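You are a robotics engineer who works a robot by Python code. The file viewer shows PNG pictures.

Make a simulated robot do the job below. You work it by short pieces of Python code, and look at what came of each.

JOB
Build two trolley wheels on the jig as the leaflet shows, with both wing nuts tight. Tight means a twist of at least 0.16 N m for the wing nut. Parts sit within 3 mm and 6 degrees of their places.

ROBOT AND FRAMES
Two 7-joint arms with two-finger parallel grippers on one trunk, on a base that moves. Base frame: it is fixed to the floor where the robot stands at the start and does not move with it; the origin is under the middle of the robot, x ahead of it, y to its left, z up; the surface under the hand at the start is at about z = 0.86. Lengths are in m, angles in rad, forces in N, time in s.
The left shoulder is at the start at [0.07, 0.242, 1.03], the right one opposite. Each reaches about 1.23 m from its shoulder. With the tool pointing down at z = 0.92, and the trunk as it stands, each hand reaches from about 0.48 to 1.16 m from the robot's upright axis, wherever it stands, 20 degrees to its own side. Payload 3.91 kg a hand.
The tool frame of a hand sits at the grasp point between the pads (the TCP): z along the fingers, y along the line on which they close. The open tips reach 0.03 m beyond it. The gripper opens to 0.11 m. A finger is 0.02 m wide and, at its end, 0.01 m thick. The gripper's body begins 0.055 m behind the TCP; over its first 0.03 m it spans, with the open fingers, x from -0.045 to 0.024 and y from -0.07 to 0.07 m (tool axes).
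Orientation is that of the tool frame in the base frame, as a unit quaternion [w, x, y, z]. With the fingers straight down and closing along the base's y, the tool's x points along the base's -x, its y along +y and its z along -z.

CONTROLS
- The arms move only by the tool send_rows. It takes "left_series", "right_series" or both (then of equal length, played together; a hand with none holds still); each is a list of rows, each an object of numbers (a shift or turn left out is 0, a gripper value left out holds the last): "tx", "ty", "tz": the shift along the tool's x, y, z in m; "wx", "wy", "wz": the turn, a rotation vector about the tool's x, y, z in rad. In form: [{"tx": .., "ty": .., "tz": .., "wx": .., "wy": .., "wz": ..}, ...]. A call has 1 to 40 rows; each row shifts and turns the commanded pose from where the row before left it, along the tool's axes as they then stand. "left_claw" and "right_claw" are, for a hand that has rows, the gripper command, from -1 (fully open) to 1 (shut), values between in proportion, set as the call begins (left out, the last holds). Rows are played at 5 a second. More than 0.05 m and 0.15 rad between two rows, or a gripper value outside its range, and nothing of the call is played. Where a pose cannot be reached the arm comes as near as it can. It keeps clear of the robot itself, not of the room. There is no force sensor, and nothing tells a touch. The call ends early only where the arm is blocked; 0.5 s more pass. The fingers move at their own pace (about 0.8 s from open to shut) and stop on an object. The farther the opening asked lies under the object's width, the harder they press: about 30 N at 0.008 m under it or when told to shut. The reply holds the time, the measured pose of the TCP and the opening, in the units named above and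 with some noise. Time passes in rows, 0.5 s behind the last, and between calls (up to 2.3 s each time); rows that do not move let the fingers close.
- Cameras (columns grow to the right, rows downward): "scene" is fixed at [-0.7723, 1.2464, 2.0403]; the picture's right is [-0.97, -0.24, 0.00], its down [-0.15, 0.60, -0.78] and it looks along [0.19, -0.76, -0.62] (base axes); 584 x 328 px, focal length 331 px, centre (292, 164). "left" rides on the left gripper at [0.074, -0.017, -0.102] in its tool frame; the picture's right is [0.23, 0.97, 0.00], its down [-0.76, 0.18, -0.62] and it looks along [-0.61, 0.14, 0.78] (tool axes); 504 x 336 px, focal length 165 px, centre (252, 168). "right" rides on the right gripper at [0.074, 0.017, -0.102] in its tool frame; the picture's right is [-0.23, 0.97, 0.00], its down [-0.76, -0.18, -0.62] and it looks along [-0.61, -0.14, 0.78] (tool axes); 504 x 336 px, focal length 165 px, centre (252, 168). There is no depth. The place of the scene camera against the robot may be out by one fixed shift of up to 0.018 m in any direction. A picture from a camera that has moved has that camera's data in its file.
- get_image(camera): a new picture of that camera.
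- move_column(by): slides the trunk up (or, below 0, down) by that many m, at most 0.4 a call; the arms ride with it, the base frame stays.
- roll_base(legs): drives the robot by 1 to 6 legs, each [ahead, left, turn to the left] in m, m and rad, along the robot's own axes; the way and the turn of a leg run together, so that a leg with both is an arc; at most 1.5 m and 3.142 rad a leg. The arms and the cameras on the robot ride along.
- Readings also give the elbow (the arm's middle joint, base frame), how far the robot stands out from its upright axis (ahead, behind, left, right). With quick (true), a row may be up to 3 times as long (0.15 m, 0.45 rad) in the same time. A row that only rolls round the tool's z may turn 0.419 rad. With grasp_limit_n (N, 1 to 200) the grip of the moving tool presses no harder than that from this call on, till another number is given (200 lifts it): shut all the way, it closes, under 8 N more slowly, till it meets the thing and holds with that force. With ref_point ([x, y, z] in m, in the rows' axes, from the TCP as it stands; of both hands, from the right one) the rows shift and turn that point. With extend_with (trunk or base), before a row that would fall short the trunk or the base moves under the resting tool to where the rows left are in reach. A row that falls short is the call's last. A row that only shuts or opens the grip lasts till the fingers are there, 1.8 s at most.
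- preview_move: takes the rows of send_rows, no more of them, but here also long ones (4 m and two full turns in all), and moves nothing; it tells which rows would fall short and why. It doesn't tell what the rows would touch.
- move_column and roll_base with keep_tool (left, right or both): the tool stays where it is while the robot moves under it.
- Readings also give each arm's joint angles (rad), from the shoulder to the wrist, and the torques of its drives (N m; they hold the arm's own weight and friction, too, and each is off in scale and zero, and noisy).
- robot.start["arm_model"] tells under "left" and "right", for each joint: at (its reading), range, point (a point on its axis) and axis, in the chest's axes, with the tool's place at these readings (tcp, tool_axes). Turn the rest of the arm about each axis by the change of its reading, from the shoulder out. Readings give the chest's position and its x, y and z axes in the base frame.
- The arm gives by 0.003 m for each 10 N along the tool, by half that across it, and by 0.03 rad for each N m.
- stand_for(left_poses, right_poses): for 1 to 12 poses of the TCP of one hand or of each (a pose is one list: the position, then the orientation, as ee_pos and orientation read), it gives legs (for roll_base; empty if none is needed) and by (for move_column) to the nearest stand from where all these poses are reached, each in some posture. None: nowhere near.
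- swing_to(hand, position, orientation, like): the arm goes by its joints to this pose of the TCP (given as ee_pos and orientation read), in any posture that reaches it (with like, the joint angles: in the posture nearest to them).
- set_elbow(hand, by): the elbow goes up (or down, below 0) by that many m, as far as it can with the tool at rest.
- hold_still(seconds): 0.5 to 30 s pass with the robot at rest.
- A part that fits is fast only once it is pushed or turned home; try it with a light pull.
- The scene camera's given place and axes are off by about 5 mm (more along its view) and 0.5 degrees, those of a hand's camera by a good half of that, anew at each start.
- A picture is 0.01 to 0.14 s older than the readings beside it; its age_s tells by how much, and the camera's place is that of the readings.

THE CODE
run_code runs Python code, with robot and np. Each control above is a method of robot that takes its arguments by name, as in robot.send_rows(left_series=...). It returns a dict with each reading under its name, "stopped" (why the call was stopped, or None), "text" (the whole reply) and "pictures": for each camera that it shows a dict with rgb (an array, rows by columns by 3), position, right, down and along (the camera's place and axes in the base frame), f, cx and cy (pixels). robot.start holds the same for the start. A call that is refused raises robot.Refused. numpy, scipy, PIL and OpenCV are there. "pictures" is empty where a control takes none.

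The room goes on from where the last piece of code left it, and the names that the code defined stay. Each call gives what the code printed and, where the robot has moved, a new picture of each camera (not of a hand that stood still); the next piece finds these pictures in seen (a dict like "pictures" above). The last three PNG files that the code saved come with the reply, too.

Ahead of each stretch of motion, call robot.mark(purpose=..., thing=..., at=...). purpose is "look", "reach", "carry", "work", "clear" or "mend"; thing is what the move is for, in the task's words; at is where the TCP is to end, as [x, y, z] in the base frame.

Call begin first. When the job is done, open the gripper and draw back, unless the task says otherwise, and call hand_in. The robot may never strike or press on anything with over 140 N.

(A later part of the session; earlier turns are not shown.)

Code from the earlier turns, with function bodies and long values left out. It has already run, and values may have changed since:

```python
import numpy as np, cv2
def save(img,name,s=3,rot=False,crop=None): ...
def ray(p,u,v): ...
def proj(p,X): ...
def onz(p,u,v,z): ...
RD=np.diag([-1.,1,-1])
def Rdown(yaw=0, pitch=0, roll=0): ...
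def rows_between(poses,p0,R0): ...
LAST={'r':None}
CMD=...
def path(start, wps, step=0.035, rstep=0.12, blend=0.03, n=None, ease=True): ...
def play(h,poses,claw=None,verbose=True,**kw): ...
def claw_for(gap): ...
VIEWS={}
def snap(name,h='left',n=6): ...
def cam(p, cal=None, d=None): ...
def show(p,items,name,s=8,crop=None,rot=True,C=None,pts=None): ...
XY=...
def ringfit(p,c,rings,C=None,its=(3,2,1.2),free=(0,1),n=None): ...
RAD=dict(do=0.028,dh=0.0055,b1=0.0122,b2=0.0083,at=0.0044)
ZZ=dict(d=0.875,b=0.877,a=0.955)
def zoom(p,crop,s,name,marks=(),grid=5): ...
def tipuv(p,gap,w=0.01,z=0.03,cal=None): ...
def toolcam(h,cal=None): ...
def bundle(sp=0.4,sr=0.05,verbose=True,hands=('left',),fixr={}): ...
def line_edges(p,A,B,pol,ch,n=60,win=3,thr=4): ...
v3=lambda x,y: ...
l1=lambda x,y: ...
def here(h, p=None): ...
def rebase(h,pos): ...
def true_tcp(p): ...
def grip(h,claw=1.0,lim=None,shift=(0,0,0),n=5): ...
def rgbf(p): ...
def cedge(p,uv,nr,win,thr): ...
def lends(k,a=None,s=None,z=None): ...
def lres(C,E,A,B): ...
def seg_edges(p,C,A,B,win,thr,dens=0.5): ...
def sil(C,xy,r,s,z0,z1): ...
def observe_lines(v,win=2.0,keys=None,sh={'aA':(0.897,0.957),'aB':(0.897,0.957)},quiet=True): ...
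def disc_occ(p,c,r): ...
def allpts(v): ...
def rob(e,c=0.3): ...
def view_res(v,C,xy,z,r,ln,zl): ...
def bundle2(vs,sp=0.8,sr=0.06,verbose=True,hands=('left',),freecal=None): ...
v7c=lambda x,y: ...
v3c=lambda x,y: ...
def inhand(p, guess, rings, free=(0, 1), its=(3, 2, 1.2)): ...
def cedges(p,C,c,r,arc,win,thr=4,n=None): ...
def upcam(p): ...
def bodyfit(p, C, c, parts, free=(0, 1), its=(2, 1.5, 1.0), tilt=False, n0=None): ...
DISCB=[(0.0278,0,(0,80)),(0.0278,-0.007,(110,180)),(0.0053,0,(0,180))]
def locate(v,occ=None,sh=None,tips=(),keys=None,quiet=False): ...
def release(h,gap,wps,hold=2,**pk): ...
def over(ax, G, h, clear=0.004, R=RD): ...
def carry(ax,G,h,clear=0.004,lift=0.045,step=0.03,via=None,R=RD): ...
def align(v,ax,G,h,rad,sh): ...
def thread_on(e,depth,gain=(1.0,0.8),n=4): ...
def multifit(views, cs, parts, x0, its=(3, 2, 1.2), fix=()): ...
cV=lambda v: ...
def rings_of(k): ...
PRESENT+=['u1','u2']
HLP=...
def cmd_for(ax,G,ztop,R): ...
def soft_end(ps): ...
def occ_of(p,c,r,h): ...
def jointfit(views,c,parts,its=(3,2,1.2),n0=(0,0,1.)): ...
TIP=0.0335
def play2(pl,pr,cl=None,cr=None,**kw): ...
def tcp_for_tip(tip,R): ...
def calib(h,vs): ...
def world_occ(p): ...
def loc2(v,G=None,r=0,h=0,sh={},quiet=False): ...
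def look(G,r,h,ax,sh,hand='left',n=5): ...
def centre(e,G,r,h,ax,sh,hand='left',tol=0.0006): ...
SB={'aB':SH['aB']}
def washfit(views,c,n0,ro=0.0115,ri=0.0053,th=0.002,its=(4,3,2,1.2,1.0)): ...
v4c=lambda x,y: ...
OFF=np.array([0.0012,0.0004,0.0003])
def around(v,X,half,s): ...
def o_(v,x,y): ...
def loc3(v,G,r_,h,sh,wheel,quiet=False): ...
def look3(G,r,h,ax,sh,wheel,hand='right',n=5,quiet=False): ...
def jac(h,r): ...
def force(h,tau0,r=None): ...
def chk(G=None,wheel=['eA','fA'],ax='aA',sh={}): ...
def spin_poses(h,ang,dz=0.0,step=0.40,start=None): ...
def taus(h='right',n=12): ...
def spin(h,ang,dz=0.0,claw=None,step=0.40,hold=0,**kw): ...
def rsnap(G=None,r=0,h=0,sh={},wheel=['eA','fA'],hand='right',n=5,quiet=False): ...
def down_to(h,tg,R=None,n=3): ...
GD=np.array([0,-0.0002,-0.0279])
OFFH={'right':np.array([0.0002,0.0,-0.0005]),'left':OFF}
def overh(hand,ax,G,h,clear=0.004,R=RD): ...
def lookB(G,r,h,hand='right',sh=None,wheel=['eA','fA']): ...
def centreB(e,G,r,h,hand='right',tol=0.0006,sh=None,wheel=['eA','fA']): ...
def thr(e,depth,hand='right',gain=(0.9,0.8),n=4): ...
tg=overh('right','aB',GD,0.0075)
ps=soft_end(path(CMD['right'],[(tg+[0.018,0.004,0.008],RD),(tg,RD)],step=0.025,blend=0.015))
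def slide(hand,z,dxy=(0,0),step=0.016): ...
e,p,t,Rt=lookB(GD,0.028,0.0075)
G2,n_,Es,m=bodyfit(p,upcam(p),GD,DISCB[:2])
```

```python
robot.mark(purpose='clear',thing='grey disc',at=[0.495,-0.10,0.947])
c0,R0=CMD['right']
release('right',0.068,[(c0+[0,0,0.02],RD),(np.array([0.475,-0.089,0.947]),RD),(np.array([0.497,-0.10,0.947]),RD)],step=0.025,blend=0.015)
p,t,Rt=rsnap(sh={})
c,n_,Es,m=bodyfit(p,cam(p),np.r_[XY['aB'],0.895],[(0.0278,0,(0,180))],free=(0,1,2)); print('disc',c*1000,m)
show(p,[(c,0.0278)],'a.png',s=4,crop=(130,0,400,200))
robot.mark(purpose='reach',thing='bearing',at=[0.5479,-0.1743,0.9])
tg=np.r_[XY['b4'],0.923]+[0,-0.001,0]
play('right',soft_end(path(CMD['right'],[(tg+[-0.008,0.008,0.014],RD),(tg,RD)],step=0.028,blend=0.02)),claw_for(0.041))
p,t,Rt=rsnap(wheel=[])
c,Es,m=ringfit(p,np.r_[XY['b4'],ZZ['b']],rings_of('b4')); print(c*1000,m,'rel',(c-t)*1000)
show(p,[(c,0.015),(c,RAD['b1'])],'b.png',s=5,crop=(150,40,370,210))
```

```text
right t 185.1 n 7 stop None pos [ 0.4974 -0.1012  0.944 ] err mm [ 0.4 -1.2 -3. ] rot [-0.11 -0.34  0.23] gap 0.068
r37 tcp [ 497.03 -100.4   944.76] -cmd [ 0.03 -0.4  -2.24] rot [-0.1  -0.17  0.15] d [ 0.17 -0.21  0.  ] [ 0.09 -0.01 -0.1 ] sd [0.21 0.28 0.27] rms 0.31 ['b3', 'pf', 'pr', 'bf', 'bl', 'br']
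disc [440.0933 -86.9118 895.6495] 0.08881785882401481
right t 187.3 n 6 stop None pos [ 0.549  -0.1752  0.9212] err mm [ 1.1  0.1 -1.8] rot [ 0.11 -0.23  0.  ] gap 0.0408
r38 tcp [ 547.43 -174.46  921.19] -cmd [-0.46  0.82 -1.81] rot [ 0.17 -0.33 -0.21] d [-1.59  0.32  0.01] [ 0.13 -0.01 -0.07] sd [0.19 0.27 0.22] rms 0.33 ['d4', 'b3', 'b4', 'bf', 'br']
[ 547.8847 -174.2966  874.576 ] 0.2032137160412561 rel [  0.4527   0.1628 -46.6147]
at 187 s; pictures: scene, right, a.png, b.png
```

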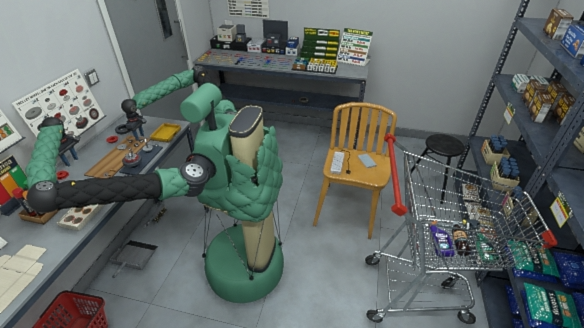

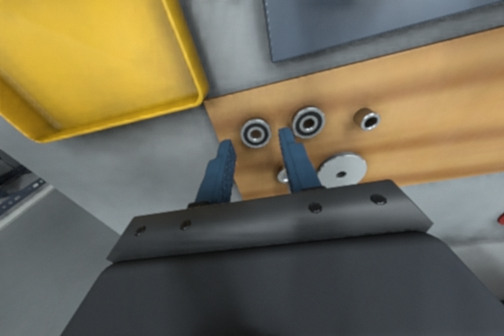

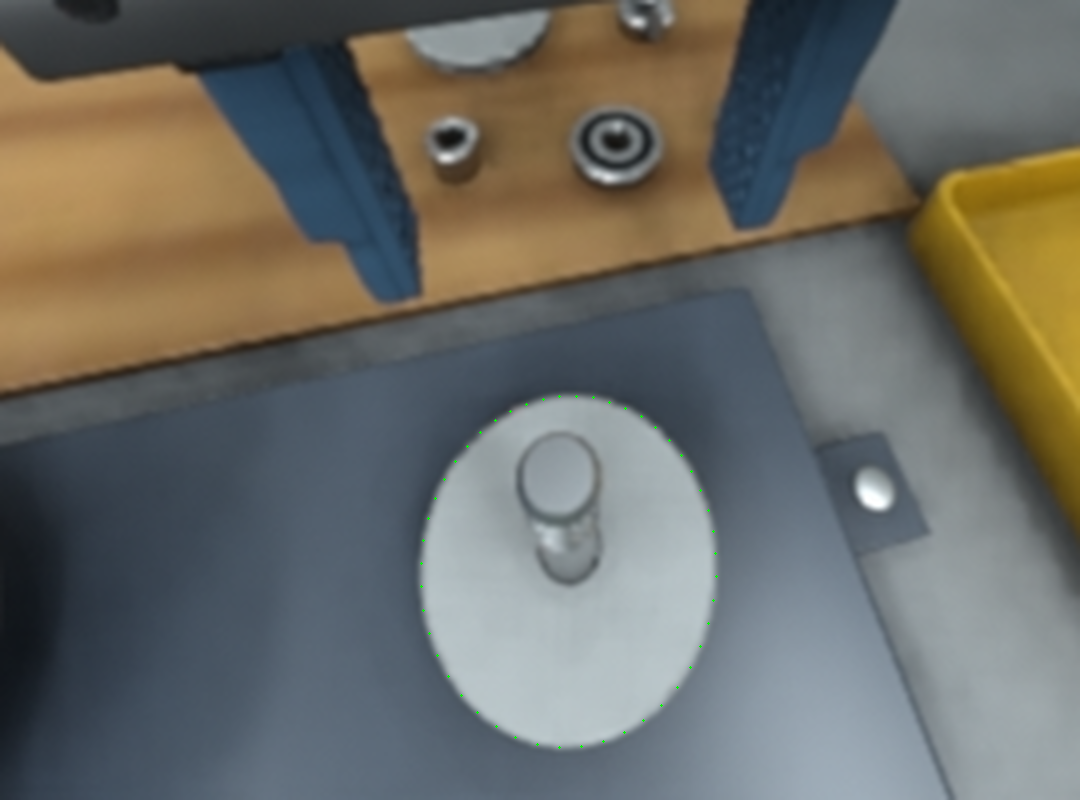

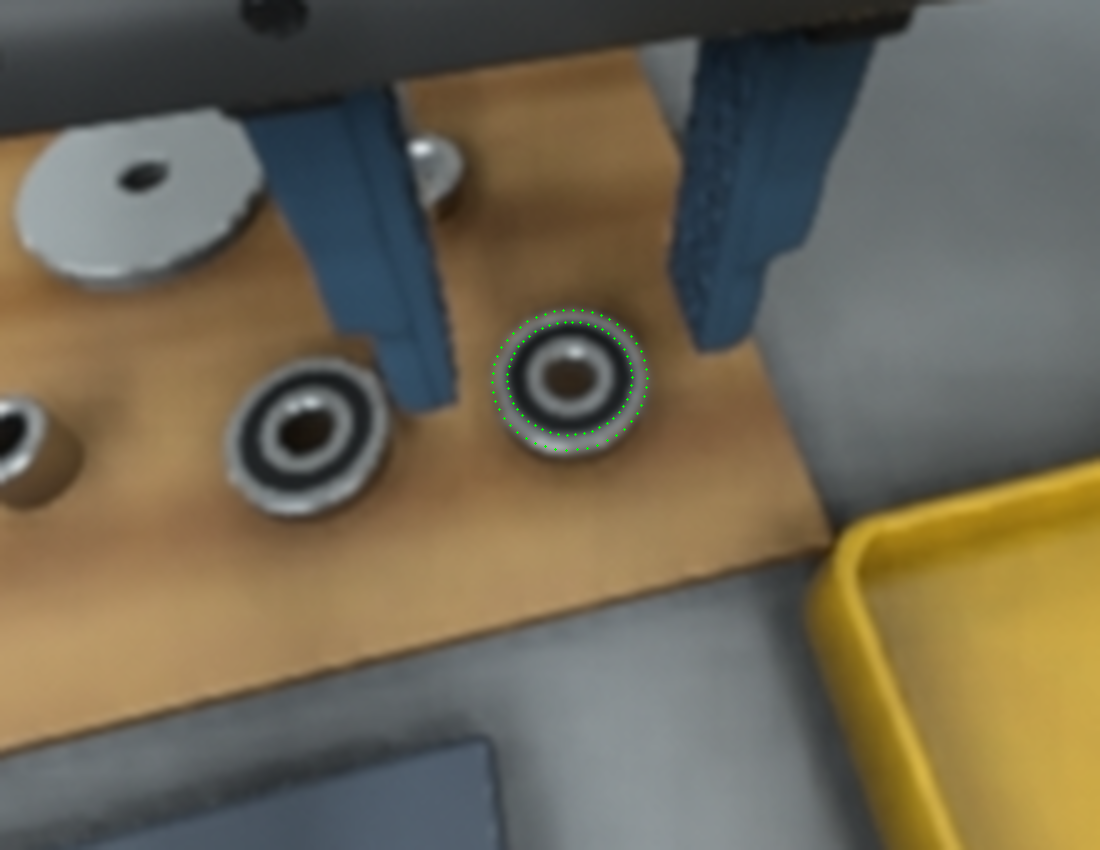

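```python
down_to('right',CMD['right'][0]+[0.0,0.0002,-0.0192])
grip('right',1.0,20,n=3)
PRESENT.remove('b4')
p,t,Rt=rsnap(np.array([0,0,-0.028]),0.015,0.0092,wheel=[])
G0=RD@Rt.T@(np.r_[XY['b4'],ZZ['b']]-t)
GB,Es,m,U=inhand(p,G0,rings_of('b4')); print(G0*1000,GB*1000,m, LAST['r']['right_joint torques'])
show(p,[(GB,0.015),(GB,RAD['b1'])],'a.png',s=8,crop=(205,100,305,180),C=U)
if abs(LAST['r']['right_finger_gap']-0.029)<0.002 and np.hypot(*GB[:2])<0.003:
    robot.mark(purpose='carry',thing='bearing',at=[0.4394,-0.0864,0.933])
    OFFH['right']=np.array([0.0004,0.001,-0.0015])
    c0,R0=CMD['right']; tg=overh('right','aB',GB,0.0092); d=c0-tg; d[2]=0; d/=np.linalg.norm(d)
    play('right',soft_end(path(CMD['right'],[(c0+[0,0,0.05],RD),(tg+d*0.06+[0,0,0.012],RD),(tg+d*0.02+[0,0,0.01],RD),(tg,RD)],step=0.03,blend=0.025)))
    e,p,t,Rt=lookB(GB,0.015,0.0092)
    G2,Es,m,U=inhand(p,GB,rings_of('b4')); print(G2*1000,m)
    show(p,[(t+Rt@RD@GB,0.015),(np.r_[XY['aB'],ZZ['a']],0.0044),(np.r_[XY['aB'],0.895],0.0278),(np.r_[XY['aB'],0.895],0.0047)],'b.png',s=7,crop=(190,60,330,180))
```

```text
right t 188.2 n 3 stop None pos [ 0.5479 -0.1747  0.9022] err mm [ 0.   0.4 -1.6] rot [ 0.11 -0.23  0.  ] gap 0.0408
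right t 189.6 n 3 stop None pos [ 0.5491 -0.1751  0.9034] err mm [ 1.2 -0.  -0.4] rot [ 0.11 -0.11  0.  ] gap 0.0293
r39 tcp [ 548.79 -174.17  901.95] -cmd [ 0.9   0.9  -1.85] rot [ 0.11 -0.14 -0.47] d [-0.23  0.64 -1.7 ] [-0.04  0.01 -0.37] sd [0.2  0.27 0.25] rms 0.68 ['b3', 'pf', 'bf', 'br']
[ -0.9625  -0.1603 -27.3705] [ -0.5124  -0.1679 -27.3705] 0.18814006733307867 [25.93, -8.29, 9.28, -7.21, -0.03, -0.93, 0.0]
right t 192.7 n 10 stop None pos [ 0.441  -0.0888  1.0026] err mm [ 1.5 -1.6 -1.8] rot [ 0.11 -0.11  0.  ] gap 0.0293
r40 tcp [ 439.95  -86.98 1002.58] -cmd [ 0.44  0.25 -1.85] rot [ 0.05 -0.08 -0.19] d [-1.05  2.56 -0.81] [-0.09  0.05 -0.16] sd [0.29 0.22 0.19] rms 0.46 ['b3', 'eA', 'fA', 'pf', 'pr', 'bl', 'br', 'aB', 'aB']
r40 hole-axle [ 0.08 -0.72  3.65] [24.67, -8.51, 8.41, -12.18, 0.01, -0.99, -0.3]
[ -0.471   -0.1813 -27.3705] 0.17360634333051972
at 193 s; pictures: scene, right, a.png, b.png
```

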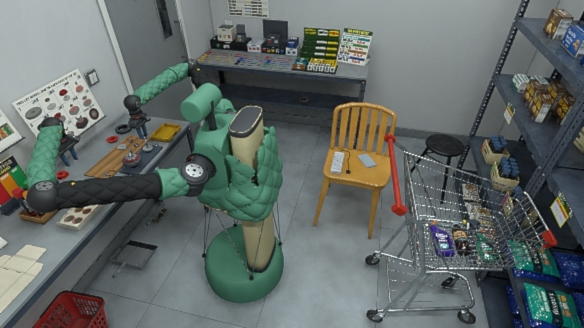

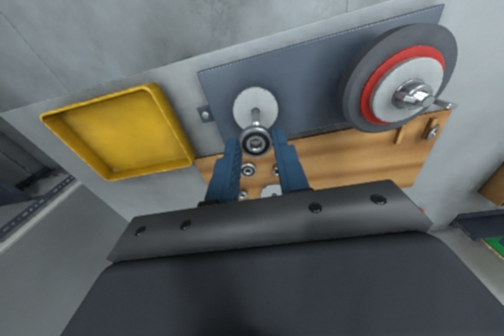

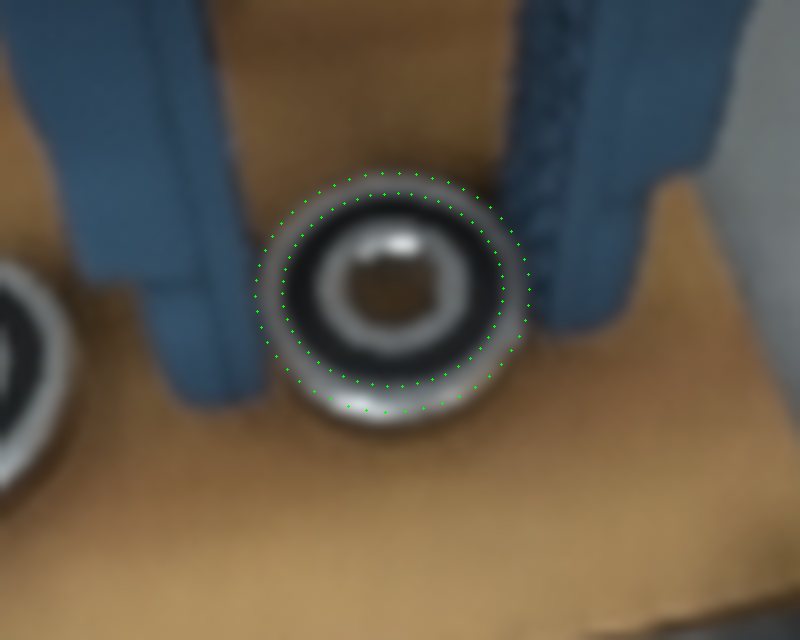

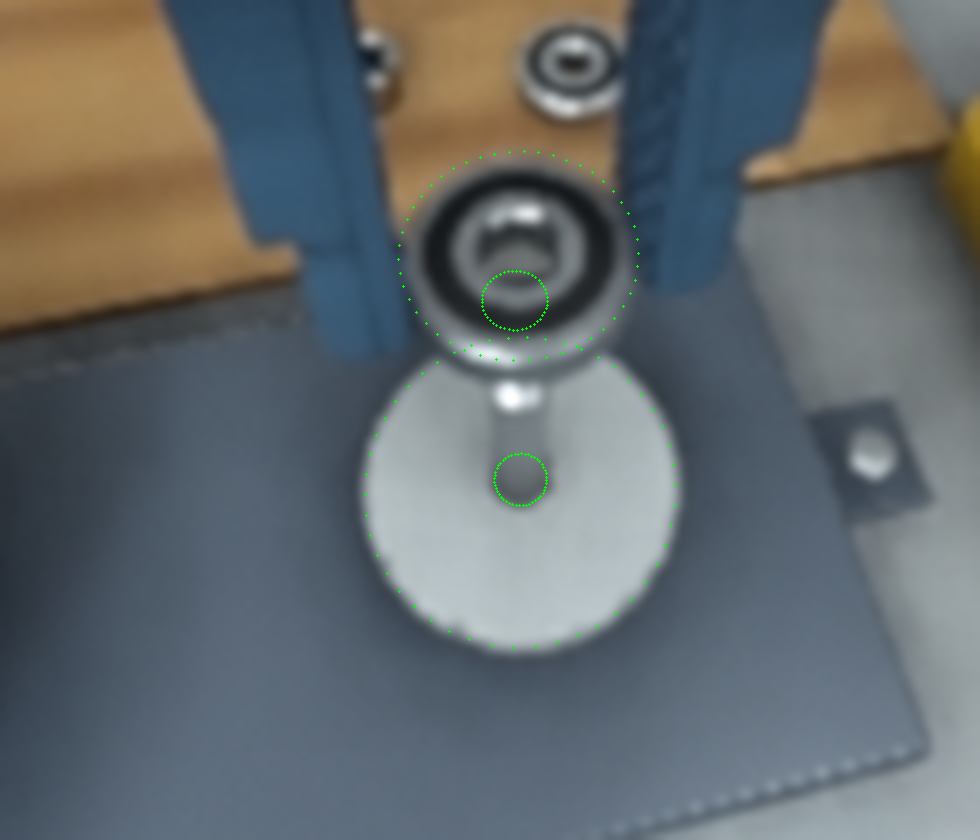

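```python
thr(e,0.007)
e,p,t,Rt=lookB(GB,0.015,0.0092)
G2,Es,m,U=inhand(p,GB,rings_of('b4')); print(G2*1000,m)
show(p,[(t+Rt@RD@GB,0.015),(np.r_[XY['aB'],ZZ['a']],0.0044),(np.r_[XY['aB'],0.895],0.0278),(np.r_[XY['aB'],0.895],0.0047)],'b.png',s=7,crop=(190,60,330,180))
```

```text
right t 193.9 n 4 stop None pos [ 0.441  -0.0882  0.9901] err mm [ 1.6 -1.5 -3.7] rot [ 0.   -0.11  0.  ] gap 0.0293
r41 tcp [439.78 -85.76 992.48] -cmd [ 0.34  0.9  -1.31] rot [-0.03 -0.06 -0.14] d [-0.78  1.58 -0.4 ] [-0.05 -0.02 -0.02] sd [0.22 0.2  0.17] rms 0.4 ['b3', 'eA', 'fA', 'pf', 'pr', 'bl', 'br', 'aB']
r41 hole-axle [-0.11  0.46 -6.46] [25.07, -8.21, 9.54, -11.96, -0.2, -1.07, -0.16]
[ -0.4758  -0.1852 -27.3705] 0.1913480270871425
at 194 s; pictures: scene, right, b.png
```

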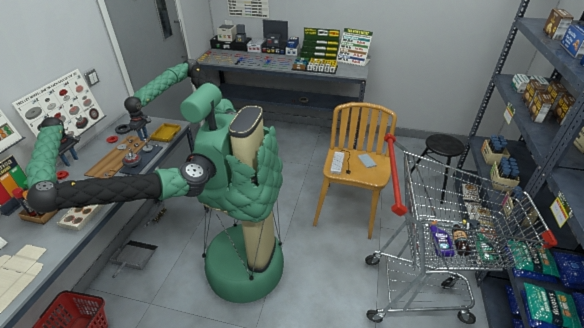

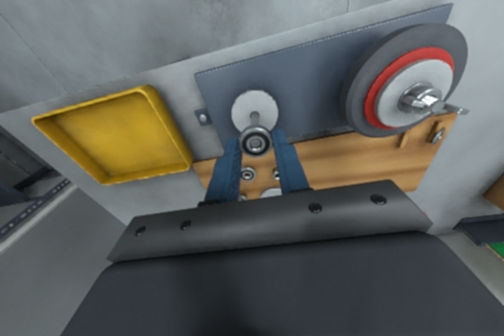

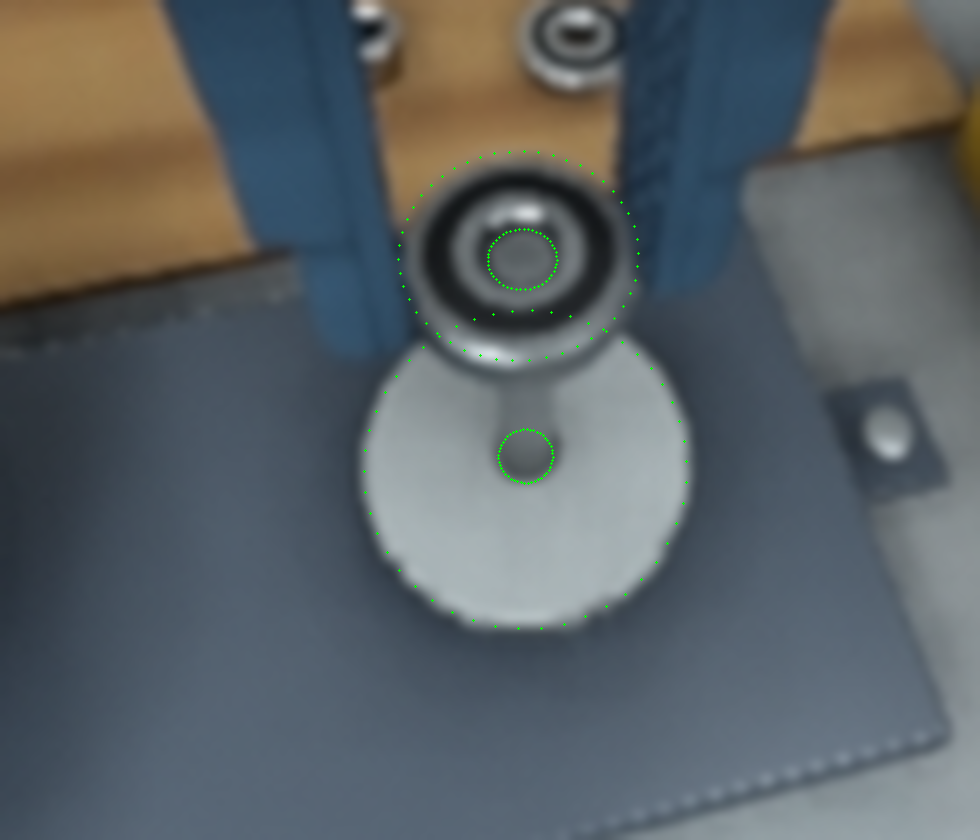

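```python
slide('right',0.9345,(-0.0003,-0.0003))
e,p,t,Rt=lookB(GB,0.015,0.0092)
G2,Es,m,U=inhand(p,GB,rings_of('b4')); print(G2*1000,m,'top',t+Rt@RD@GB)
if e[2]<-0.063:
    robot.mark(purpose='clear',thing='bearing',at=[0.58,-0.31,1.0])
    c0,R0=CMD['right']
    release('right',0.042,[(c0+[0,0,0.018],RD),(np.array([0.472,-0.088,0.957]),RD),(np.array([0.49,-0.11,0.962]),RD)],step=0.025,blend=0.015)
    p,t,Rt=rsnap(sh={})
    c,Es,m=ringfit(p,np.r_[XY['aB'],0.9053],rings_of('b4'),free=(0,1,2)); print('bearing',c*1000,m)
    show(p,[(c,0.015),(np.r_[XY['aB'],0.895],0.0278)],'a.png',s=6,crop=(190,0,370,140))
```

```text
right t 195.6 n 6 stop None pos [ 0.4396 -0.0875  0.9334] err mm [ 0.5 -0.5 -1.1] rot [ 0.11 -0.23  0.  ] gap 0.0293
r42 tcp [439.58 -85.97 934.28] -cmd [ 0.44  0.99 -0.22] rot [-0.19 -0.22  0.04] d [-1.42  0.4  -0.54] [-0.24  0.04  0.05] sd [0.24 0.18 0.12] rms 0.48 ['eA', 'fA', 'pf', 'pr', 'bl']
r42 hole-axle [ -0.23   0.18 -64.65] [25.44, -8.27, 10.35, -8.92, 0.07, -0.95, -0.26]
[ -0.378   -0.1885 -27.3705] 0.17938902106115165 top [ 0.4392 -0.0862  0.9069]
right t 197.7 n 7 stop None pos [ 0.4926 -0.1116  0.9588] err mm [ 2.6 -1.6 -3.2] rot [ 0.11 -0.11  0.  ] gap 0.0419
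r43 tcp [ 490.78 -110.57  960.41] -cmd [ 0.78 -0.57 -1.59] rot [ 0.14 -0.02 -0.18] d [-1.11  0.13 -0.28] [ 0.14 -0.   -0.13] sd [0.25 0.34 0.3 ] rms 0.35 ['b3', 'pf', 'pr', 'bf', 'bl', 'br']
bearing [439.4573 -86.6378 905.1216] 0.16572506387610414
at 198 s; pictures: scene, right, a.png
```

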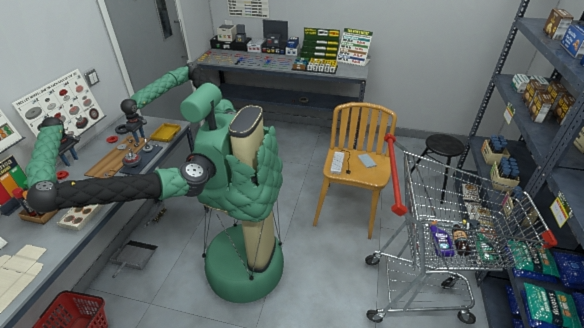

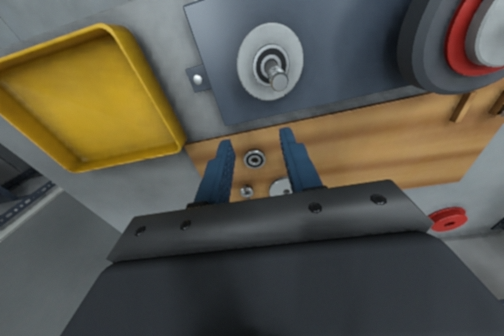

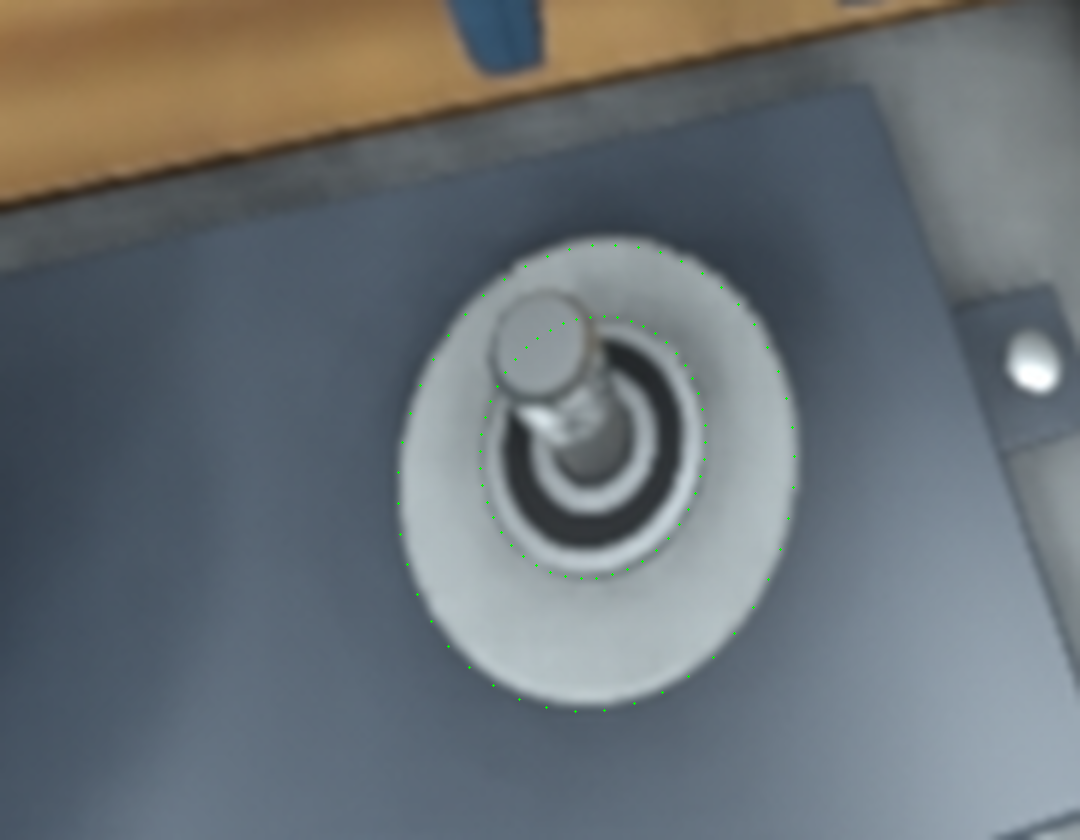

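```python
p=snap('v55','left',5); p['d']=np.zeros(6); C=cam(p)
ledge=[[0.774,y,1.0] for y in np.linspace(-0.2,0.232,30)]
show(p,[(np.r_[XY['h1'],0.8726],0.028),(np.r_[XY['h1'],0.8612],0.0346)],'a.png',s=3,pts=proj(C,ledge))
# earlier views that show the ledge's left end
cand=[]
for v,q in VIEWS.items():
    if 'hand' not in q: continue
    Cq=cam(q); X=np.array([0.774,0.22,1.0]); d=X-Cq['position']; u=proj(Cq,X)
    if d@Cq['along']>0.03 and 0<u[0]<504 and 0<u[1]<336 and (u[1]<185 or u[0]<70 or u[0]>470): cand.append((v,u.round(),np.linalg.norm(d).round(3)))
print(cand)
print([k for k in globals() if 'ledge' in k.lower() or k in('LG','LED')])
sc=robot.get_image(camera='scene')['pictures']['scene']; save(sc['rgb'],'b.png',s=6,crop=(0,60,200,240))
```

```text
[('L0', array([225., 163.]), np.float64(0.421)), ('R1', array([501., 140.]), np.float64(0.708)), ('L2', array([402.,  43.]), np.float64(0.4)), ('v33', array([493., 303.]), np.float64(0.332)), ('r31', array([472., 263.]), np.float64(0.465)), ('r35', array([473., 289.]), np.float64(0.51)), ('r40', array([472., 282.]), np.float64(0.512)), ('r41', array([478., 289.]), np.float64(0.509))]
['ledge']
at 198 s; pictures: a.png, b.png
```

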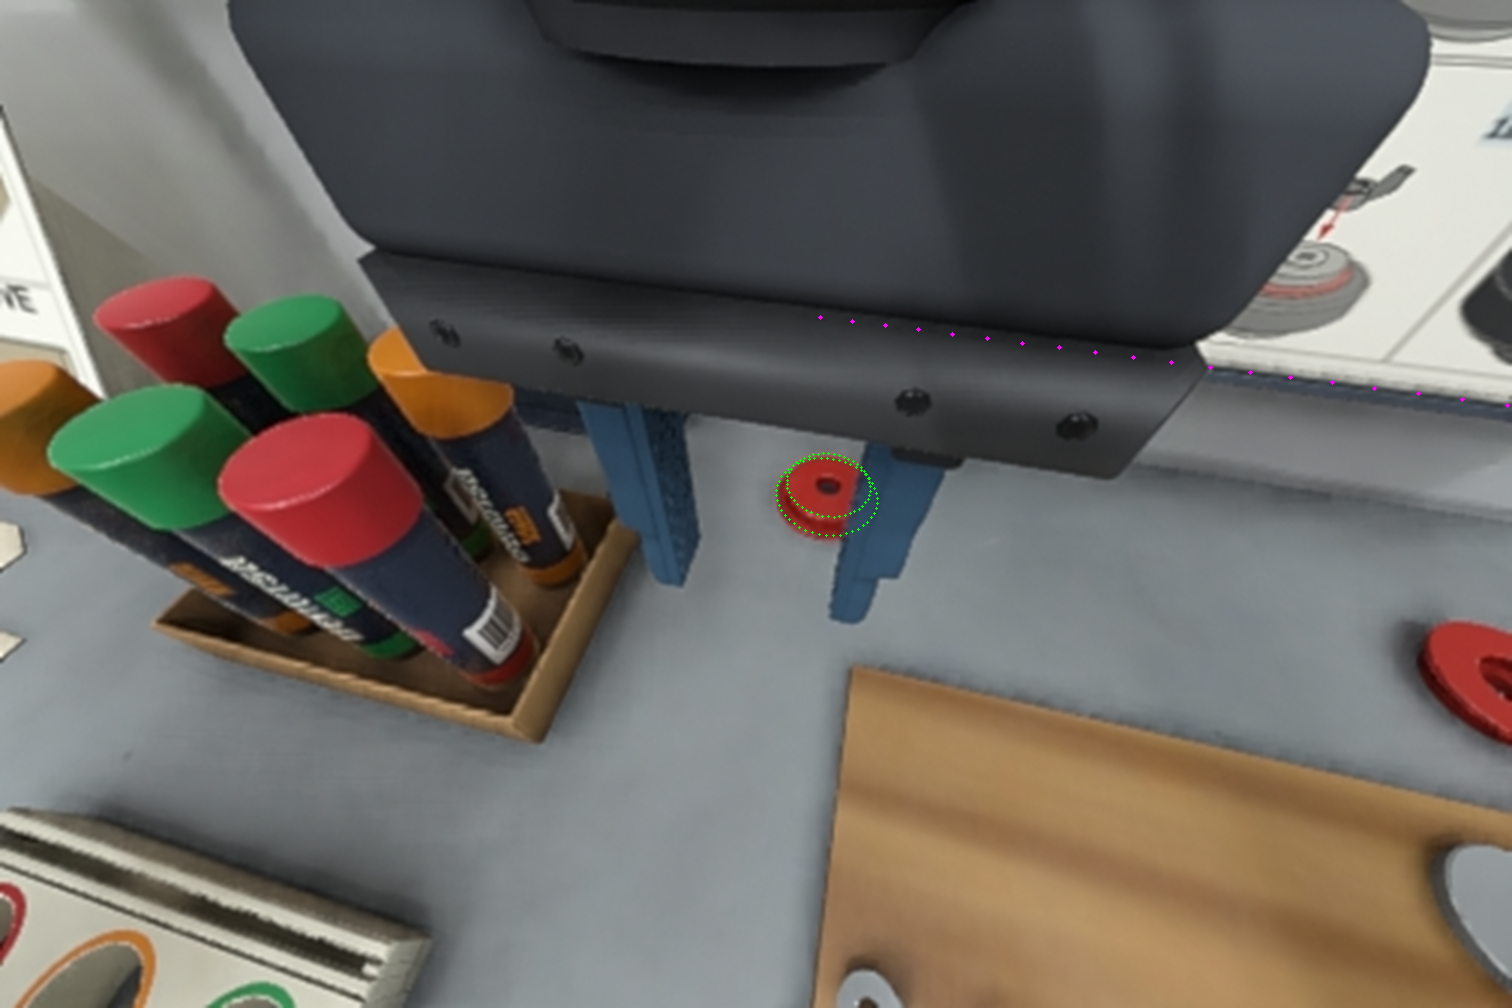

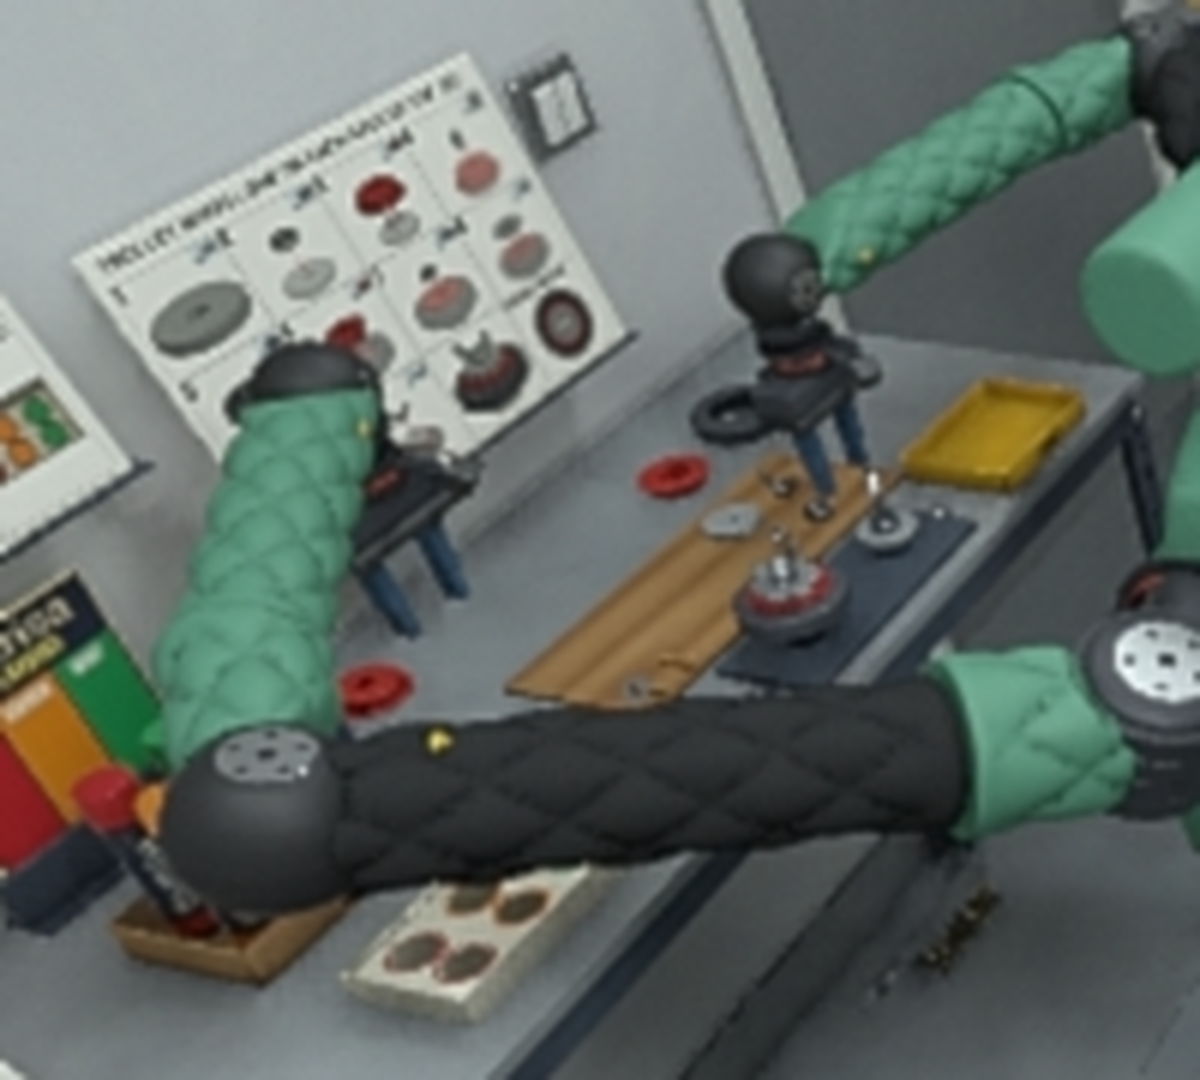

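```python
def rp(x,y,s=3): return 504-x/s,336-y/s
for nm,(b,tp) in {'red':((500,655),(295,458)),'orange':((553,562),(437,362)),'green':((392,635),(130,428))}.items():
    B=onz(C,*rp(*b),0.861); o,d=ray(C,*rp(*tp)); s=((B[:2]-o[:2])@d[:2])/(d[:2]@d[:2]); T=o+s*d; print(nm,B.round(3),T.round(3))
print('box corners',[onz(C,*rp(*q),z).round(3) for q,z in(((540,742),0.8575),((637,540),0.8575),((515,718),0.885))])
print('cap edge',onz(C,*rp(367,440),1.0).round(3),onz(C,*rp(222,490),1.0).round(3))
# ledge edge from two views
q=VIEWS['L0']; Cq=cam(q); show(q,[],'a.png',s=3,pts=proj(Cq,ledge))
q=VIEWS['L2']; Cq=cam(q); show(q,[],'b.png',s=3,pts=proj(Cq,ledge))
c,n_,Es,m=bodyfit(p,C,np.r_[XY['h1'],0.8726],HLP); print(c,m)
```

```text
red [0.632 0.373 0.861] [0.633 0.373 1.017]
orange [0.693 0.373 0.861] [0.694 0.372 1.008]
green [0.628 0.439 0.861] [0.633 0.437 1.015]
box corners [array([0.597, 0.332, 0.858]), array([0.723, 0.33 , 0.858]), array([0.6  , 0.336, 0.885])]
cap edge [0.657 0.379 1.   ] [0.625 0.409 1.   ]
[0.784  0.2142 0.8726] 0.18495073762921577
at 198 s; pictures: a.png, b.png
```

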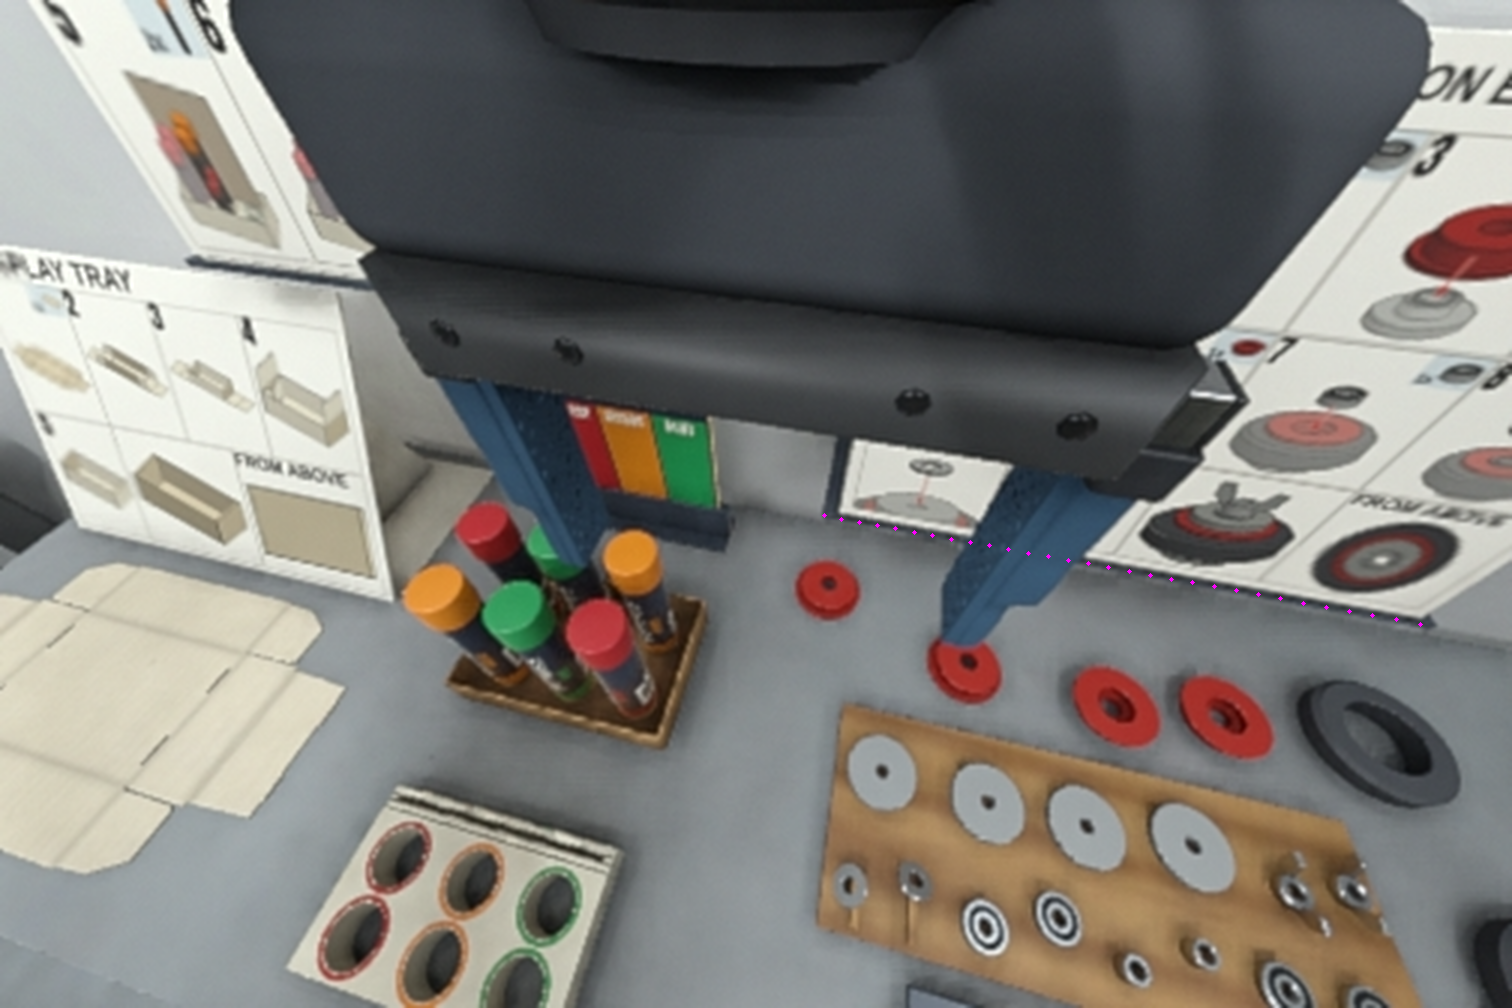

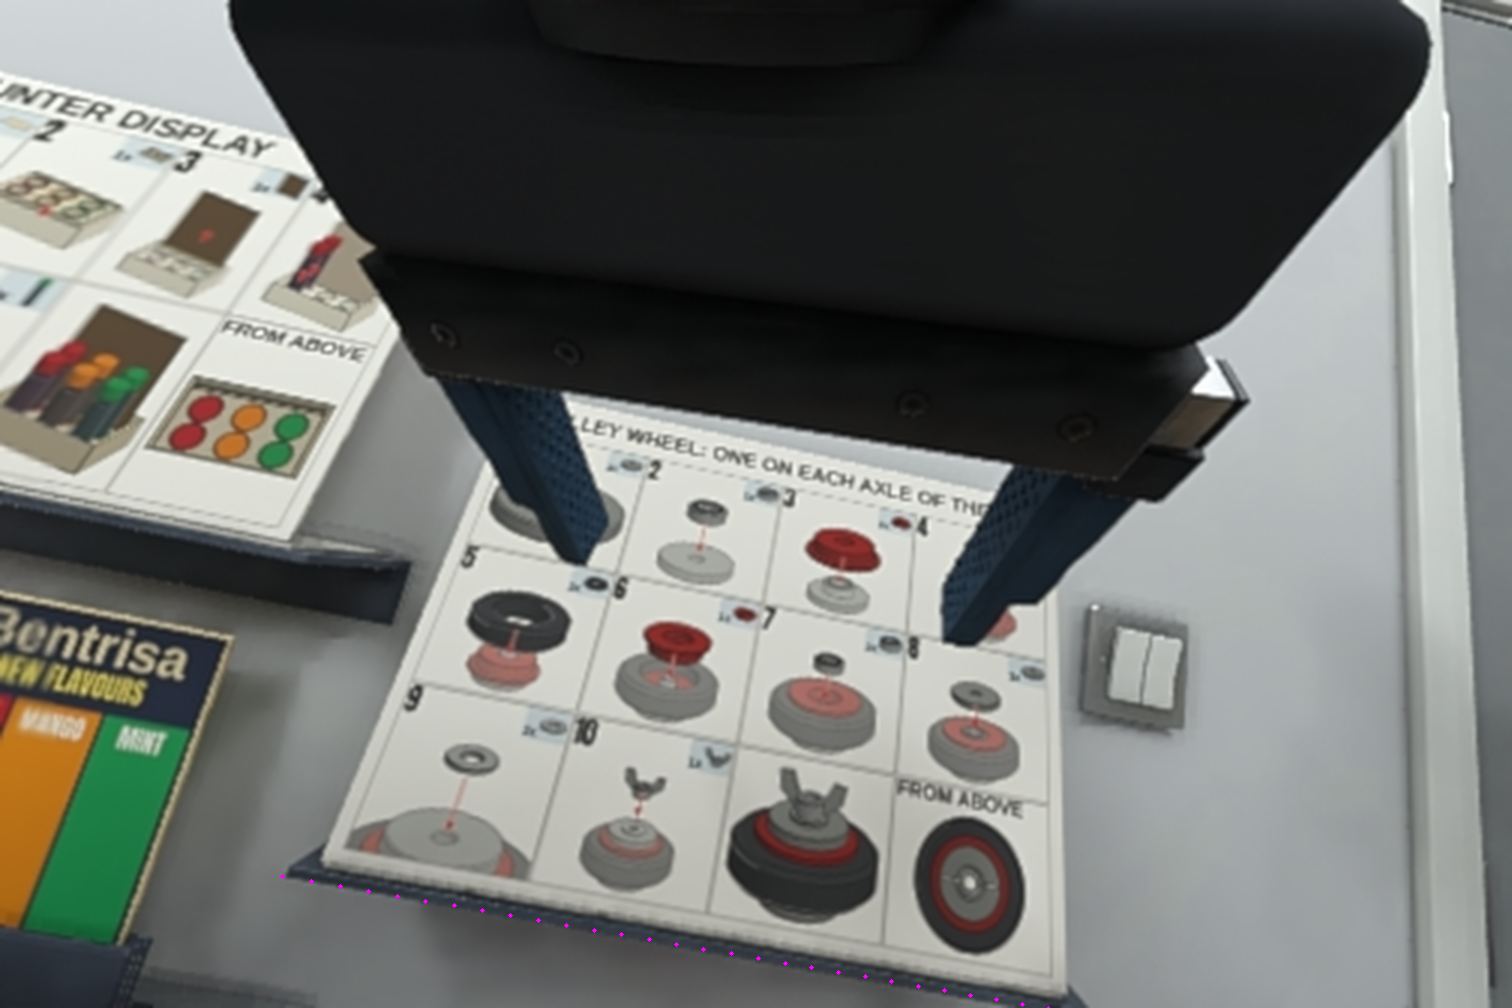

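```python
R36=Rdown(0,36)
def hubgrasp(c): return np.array([c[0]+0.003-TIP*np.sin(np.radians(36)),c[1],0.8622+TIP*np.cos(np.radians(36))+0.009*np.sin(np.radians(36))])
gH=hubgrasp((0.785,0.2144)); pre=gH-0.042*R36[:,2]
print(gH,pre)
pl=soft_end(path(CMD['left'],[(np.array([0.70,0.218,0.962]),Rdown(0,30)),(pre,R36)],step=0.025,rstep=0.11,blend=0.025))
pr=path(CMD['right'],[(np.array([0.54,-0.2,0.985]),RD),(np.array([0.58,-0.31,0.99]),RD)],step=0.035,blend=0.04)
full=pl+path(pl[-1],[(gH,R36),(pre,R36),(np.array([0.6,0.05,1.02]),R36),(np.array([0.422,-0.0864,1.003]),R36),(np.array([0.422,-0.0864,0.934]),R36)],step=0.045)
print(len(pl),len(pr),len(full),robot.preview_move(left_series=rows_between(full,*CMD['left']))['text'])
robot.mark(purpose='reach',thing='lower hub half',at=[float(x) for x in gH])
play2(pl,pr,claw_for(0.077),claw_for(0.032))
print(LAST['r']['left_elbow'],LAST['r']['left_joint angles'])
p,t,Rt=rsnap(wheel=[],hand='left'); C=cam(p)
c,n_,Es,m=bodyfit(p,C,np.r_[0.785,0.2144,0.8726],HLP,free=(0,1,2)); print(c*1000,m)
c,n_,Es,m=bodyfit(p,C,np.r_[0.785,0.2144,0.8726],HLP); print(c*1000,m)
show(p,[(c,0.028),(c,0.0085),(c-[0,0,0.0114],0.0346)],'a.png',s=3,pts=proj(C,ledge))
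```

```text
[0.7683 0.2144 0.8946] [0.7436 0.2144 0.9286]
9 8 24 left hand would fall short: row 20, 21, 22 (row 20: the arm would meet the other arm; short by 0.034 m and 0.0 rad; another posture of the arm reaches the last pose; with extend_with the robot looks for a place from which the rows are in reach)
left t 200.6 n 9 stop None pos [0.7446 0.2158 0.9277] err mm [ 1.   1.4 -0.9] rot [0.11 0.25 0.04] gap 0.0766
right t 200.6 n 9 stop None pos [ 0.5805 -0.3108  0.987 ] err mm [ 0.5 -0.8 -3. ] rot [0. 0. 0.] gap 0.032
[0.3268, 0.6132, 1.1432] [1.892, 0.817, -1.871, 1.868, -1.96, 1.145, -1.974]
r44 tcp [743.21 214.52 929.2 ] -cmd [-0.41  0.12  0.63] rot [ 0.21  0.45 -0.01] d [0. 0. 0.] [0. 0. 0.] sd [1. 1. 1.] rms 0.0 []
[775.6709 213.5525 880.0452] 0.2307379579685971
[784.2236 213.2228 872.6   ] 0.2660369169512239
at 201 s; pictures: scene, right, left, a.png
```

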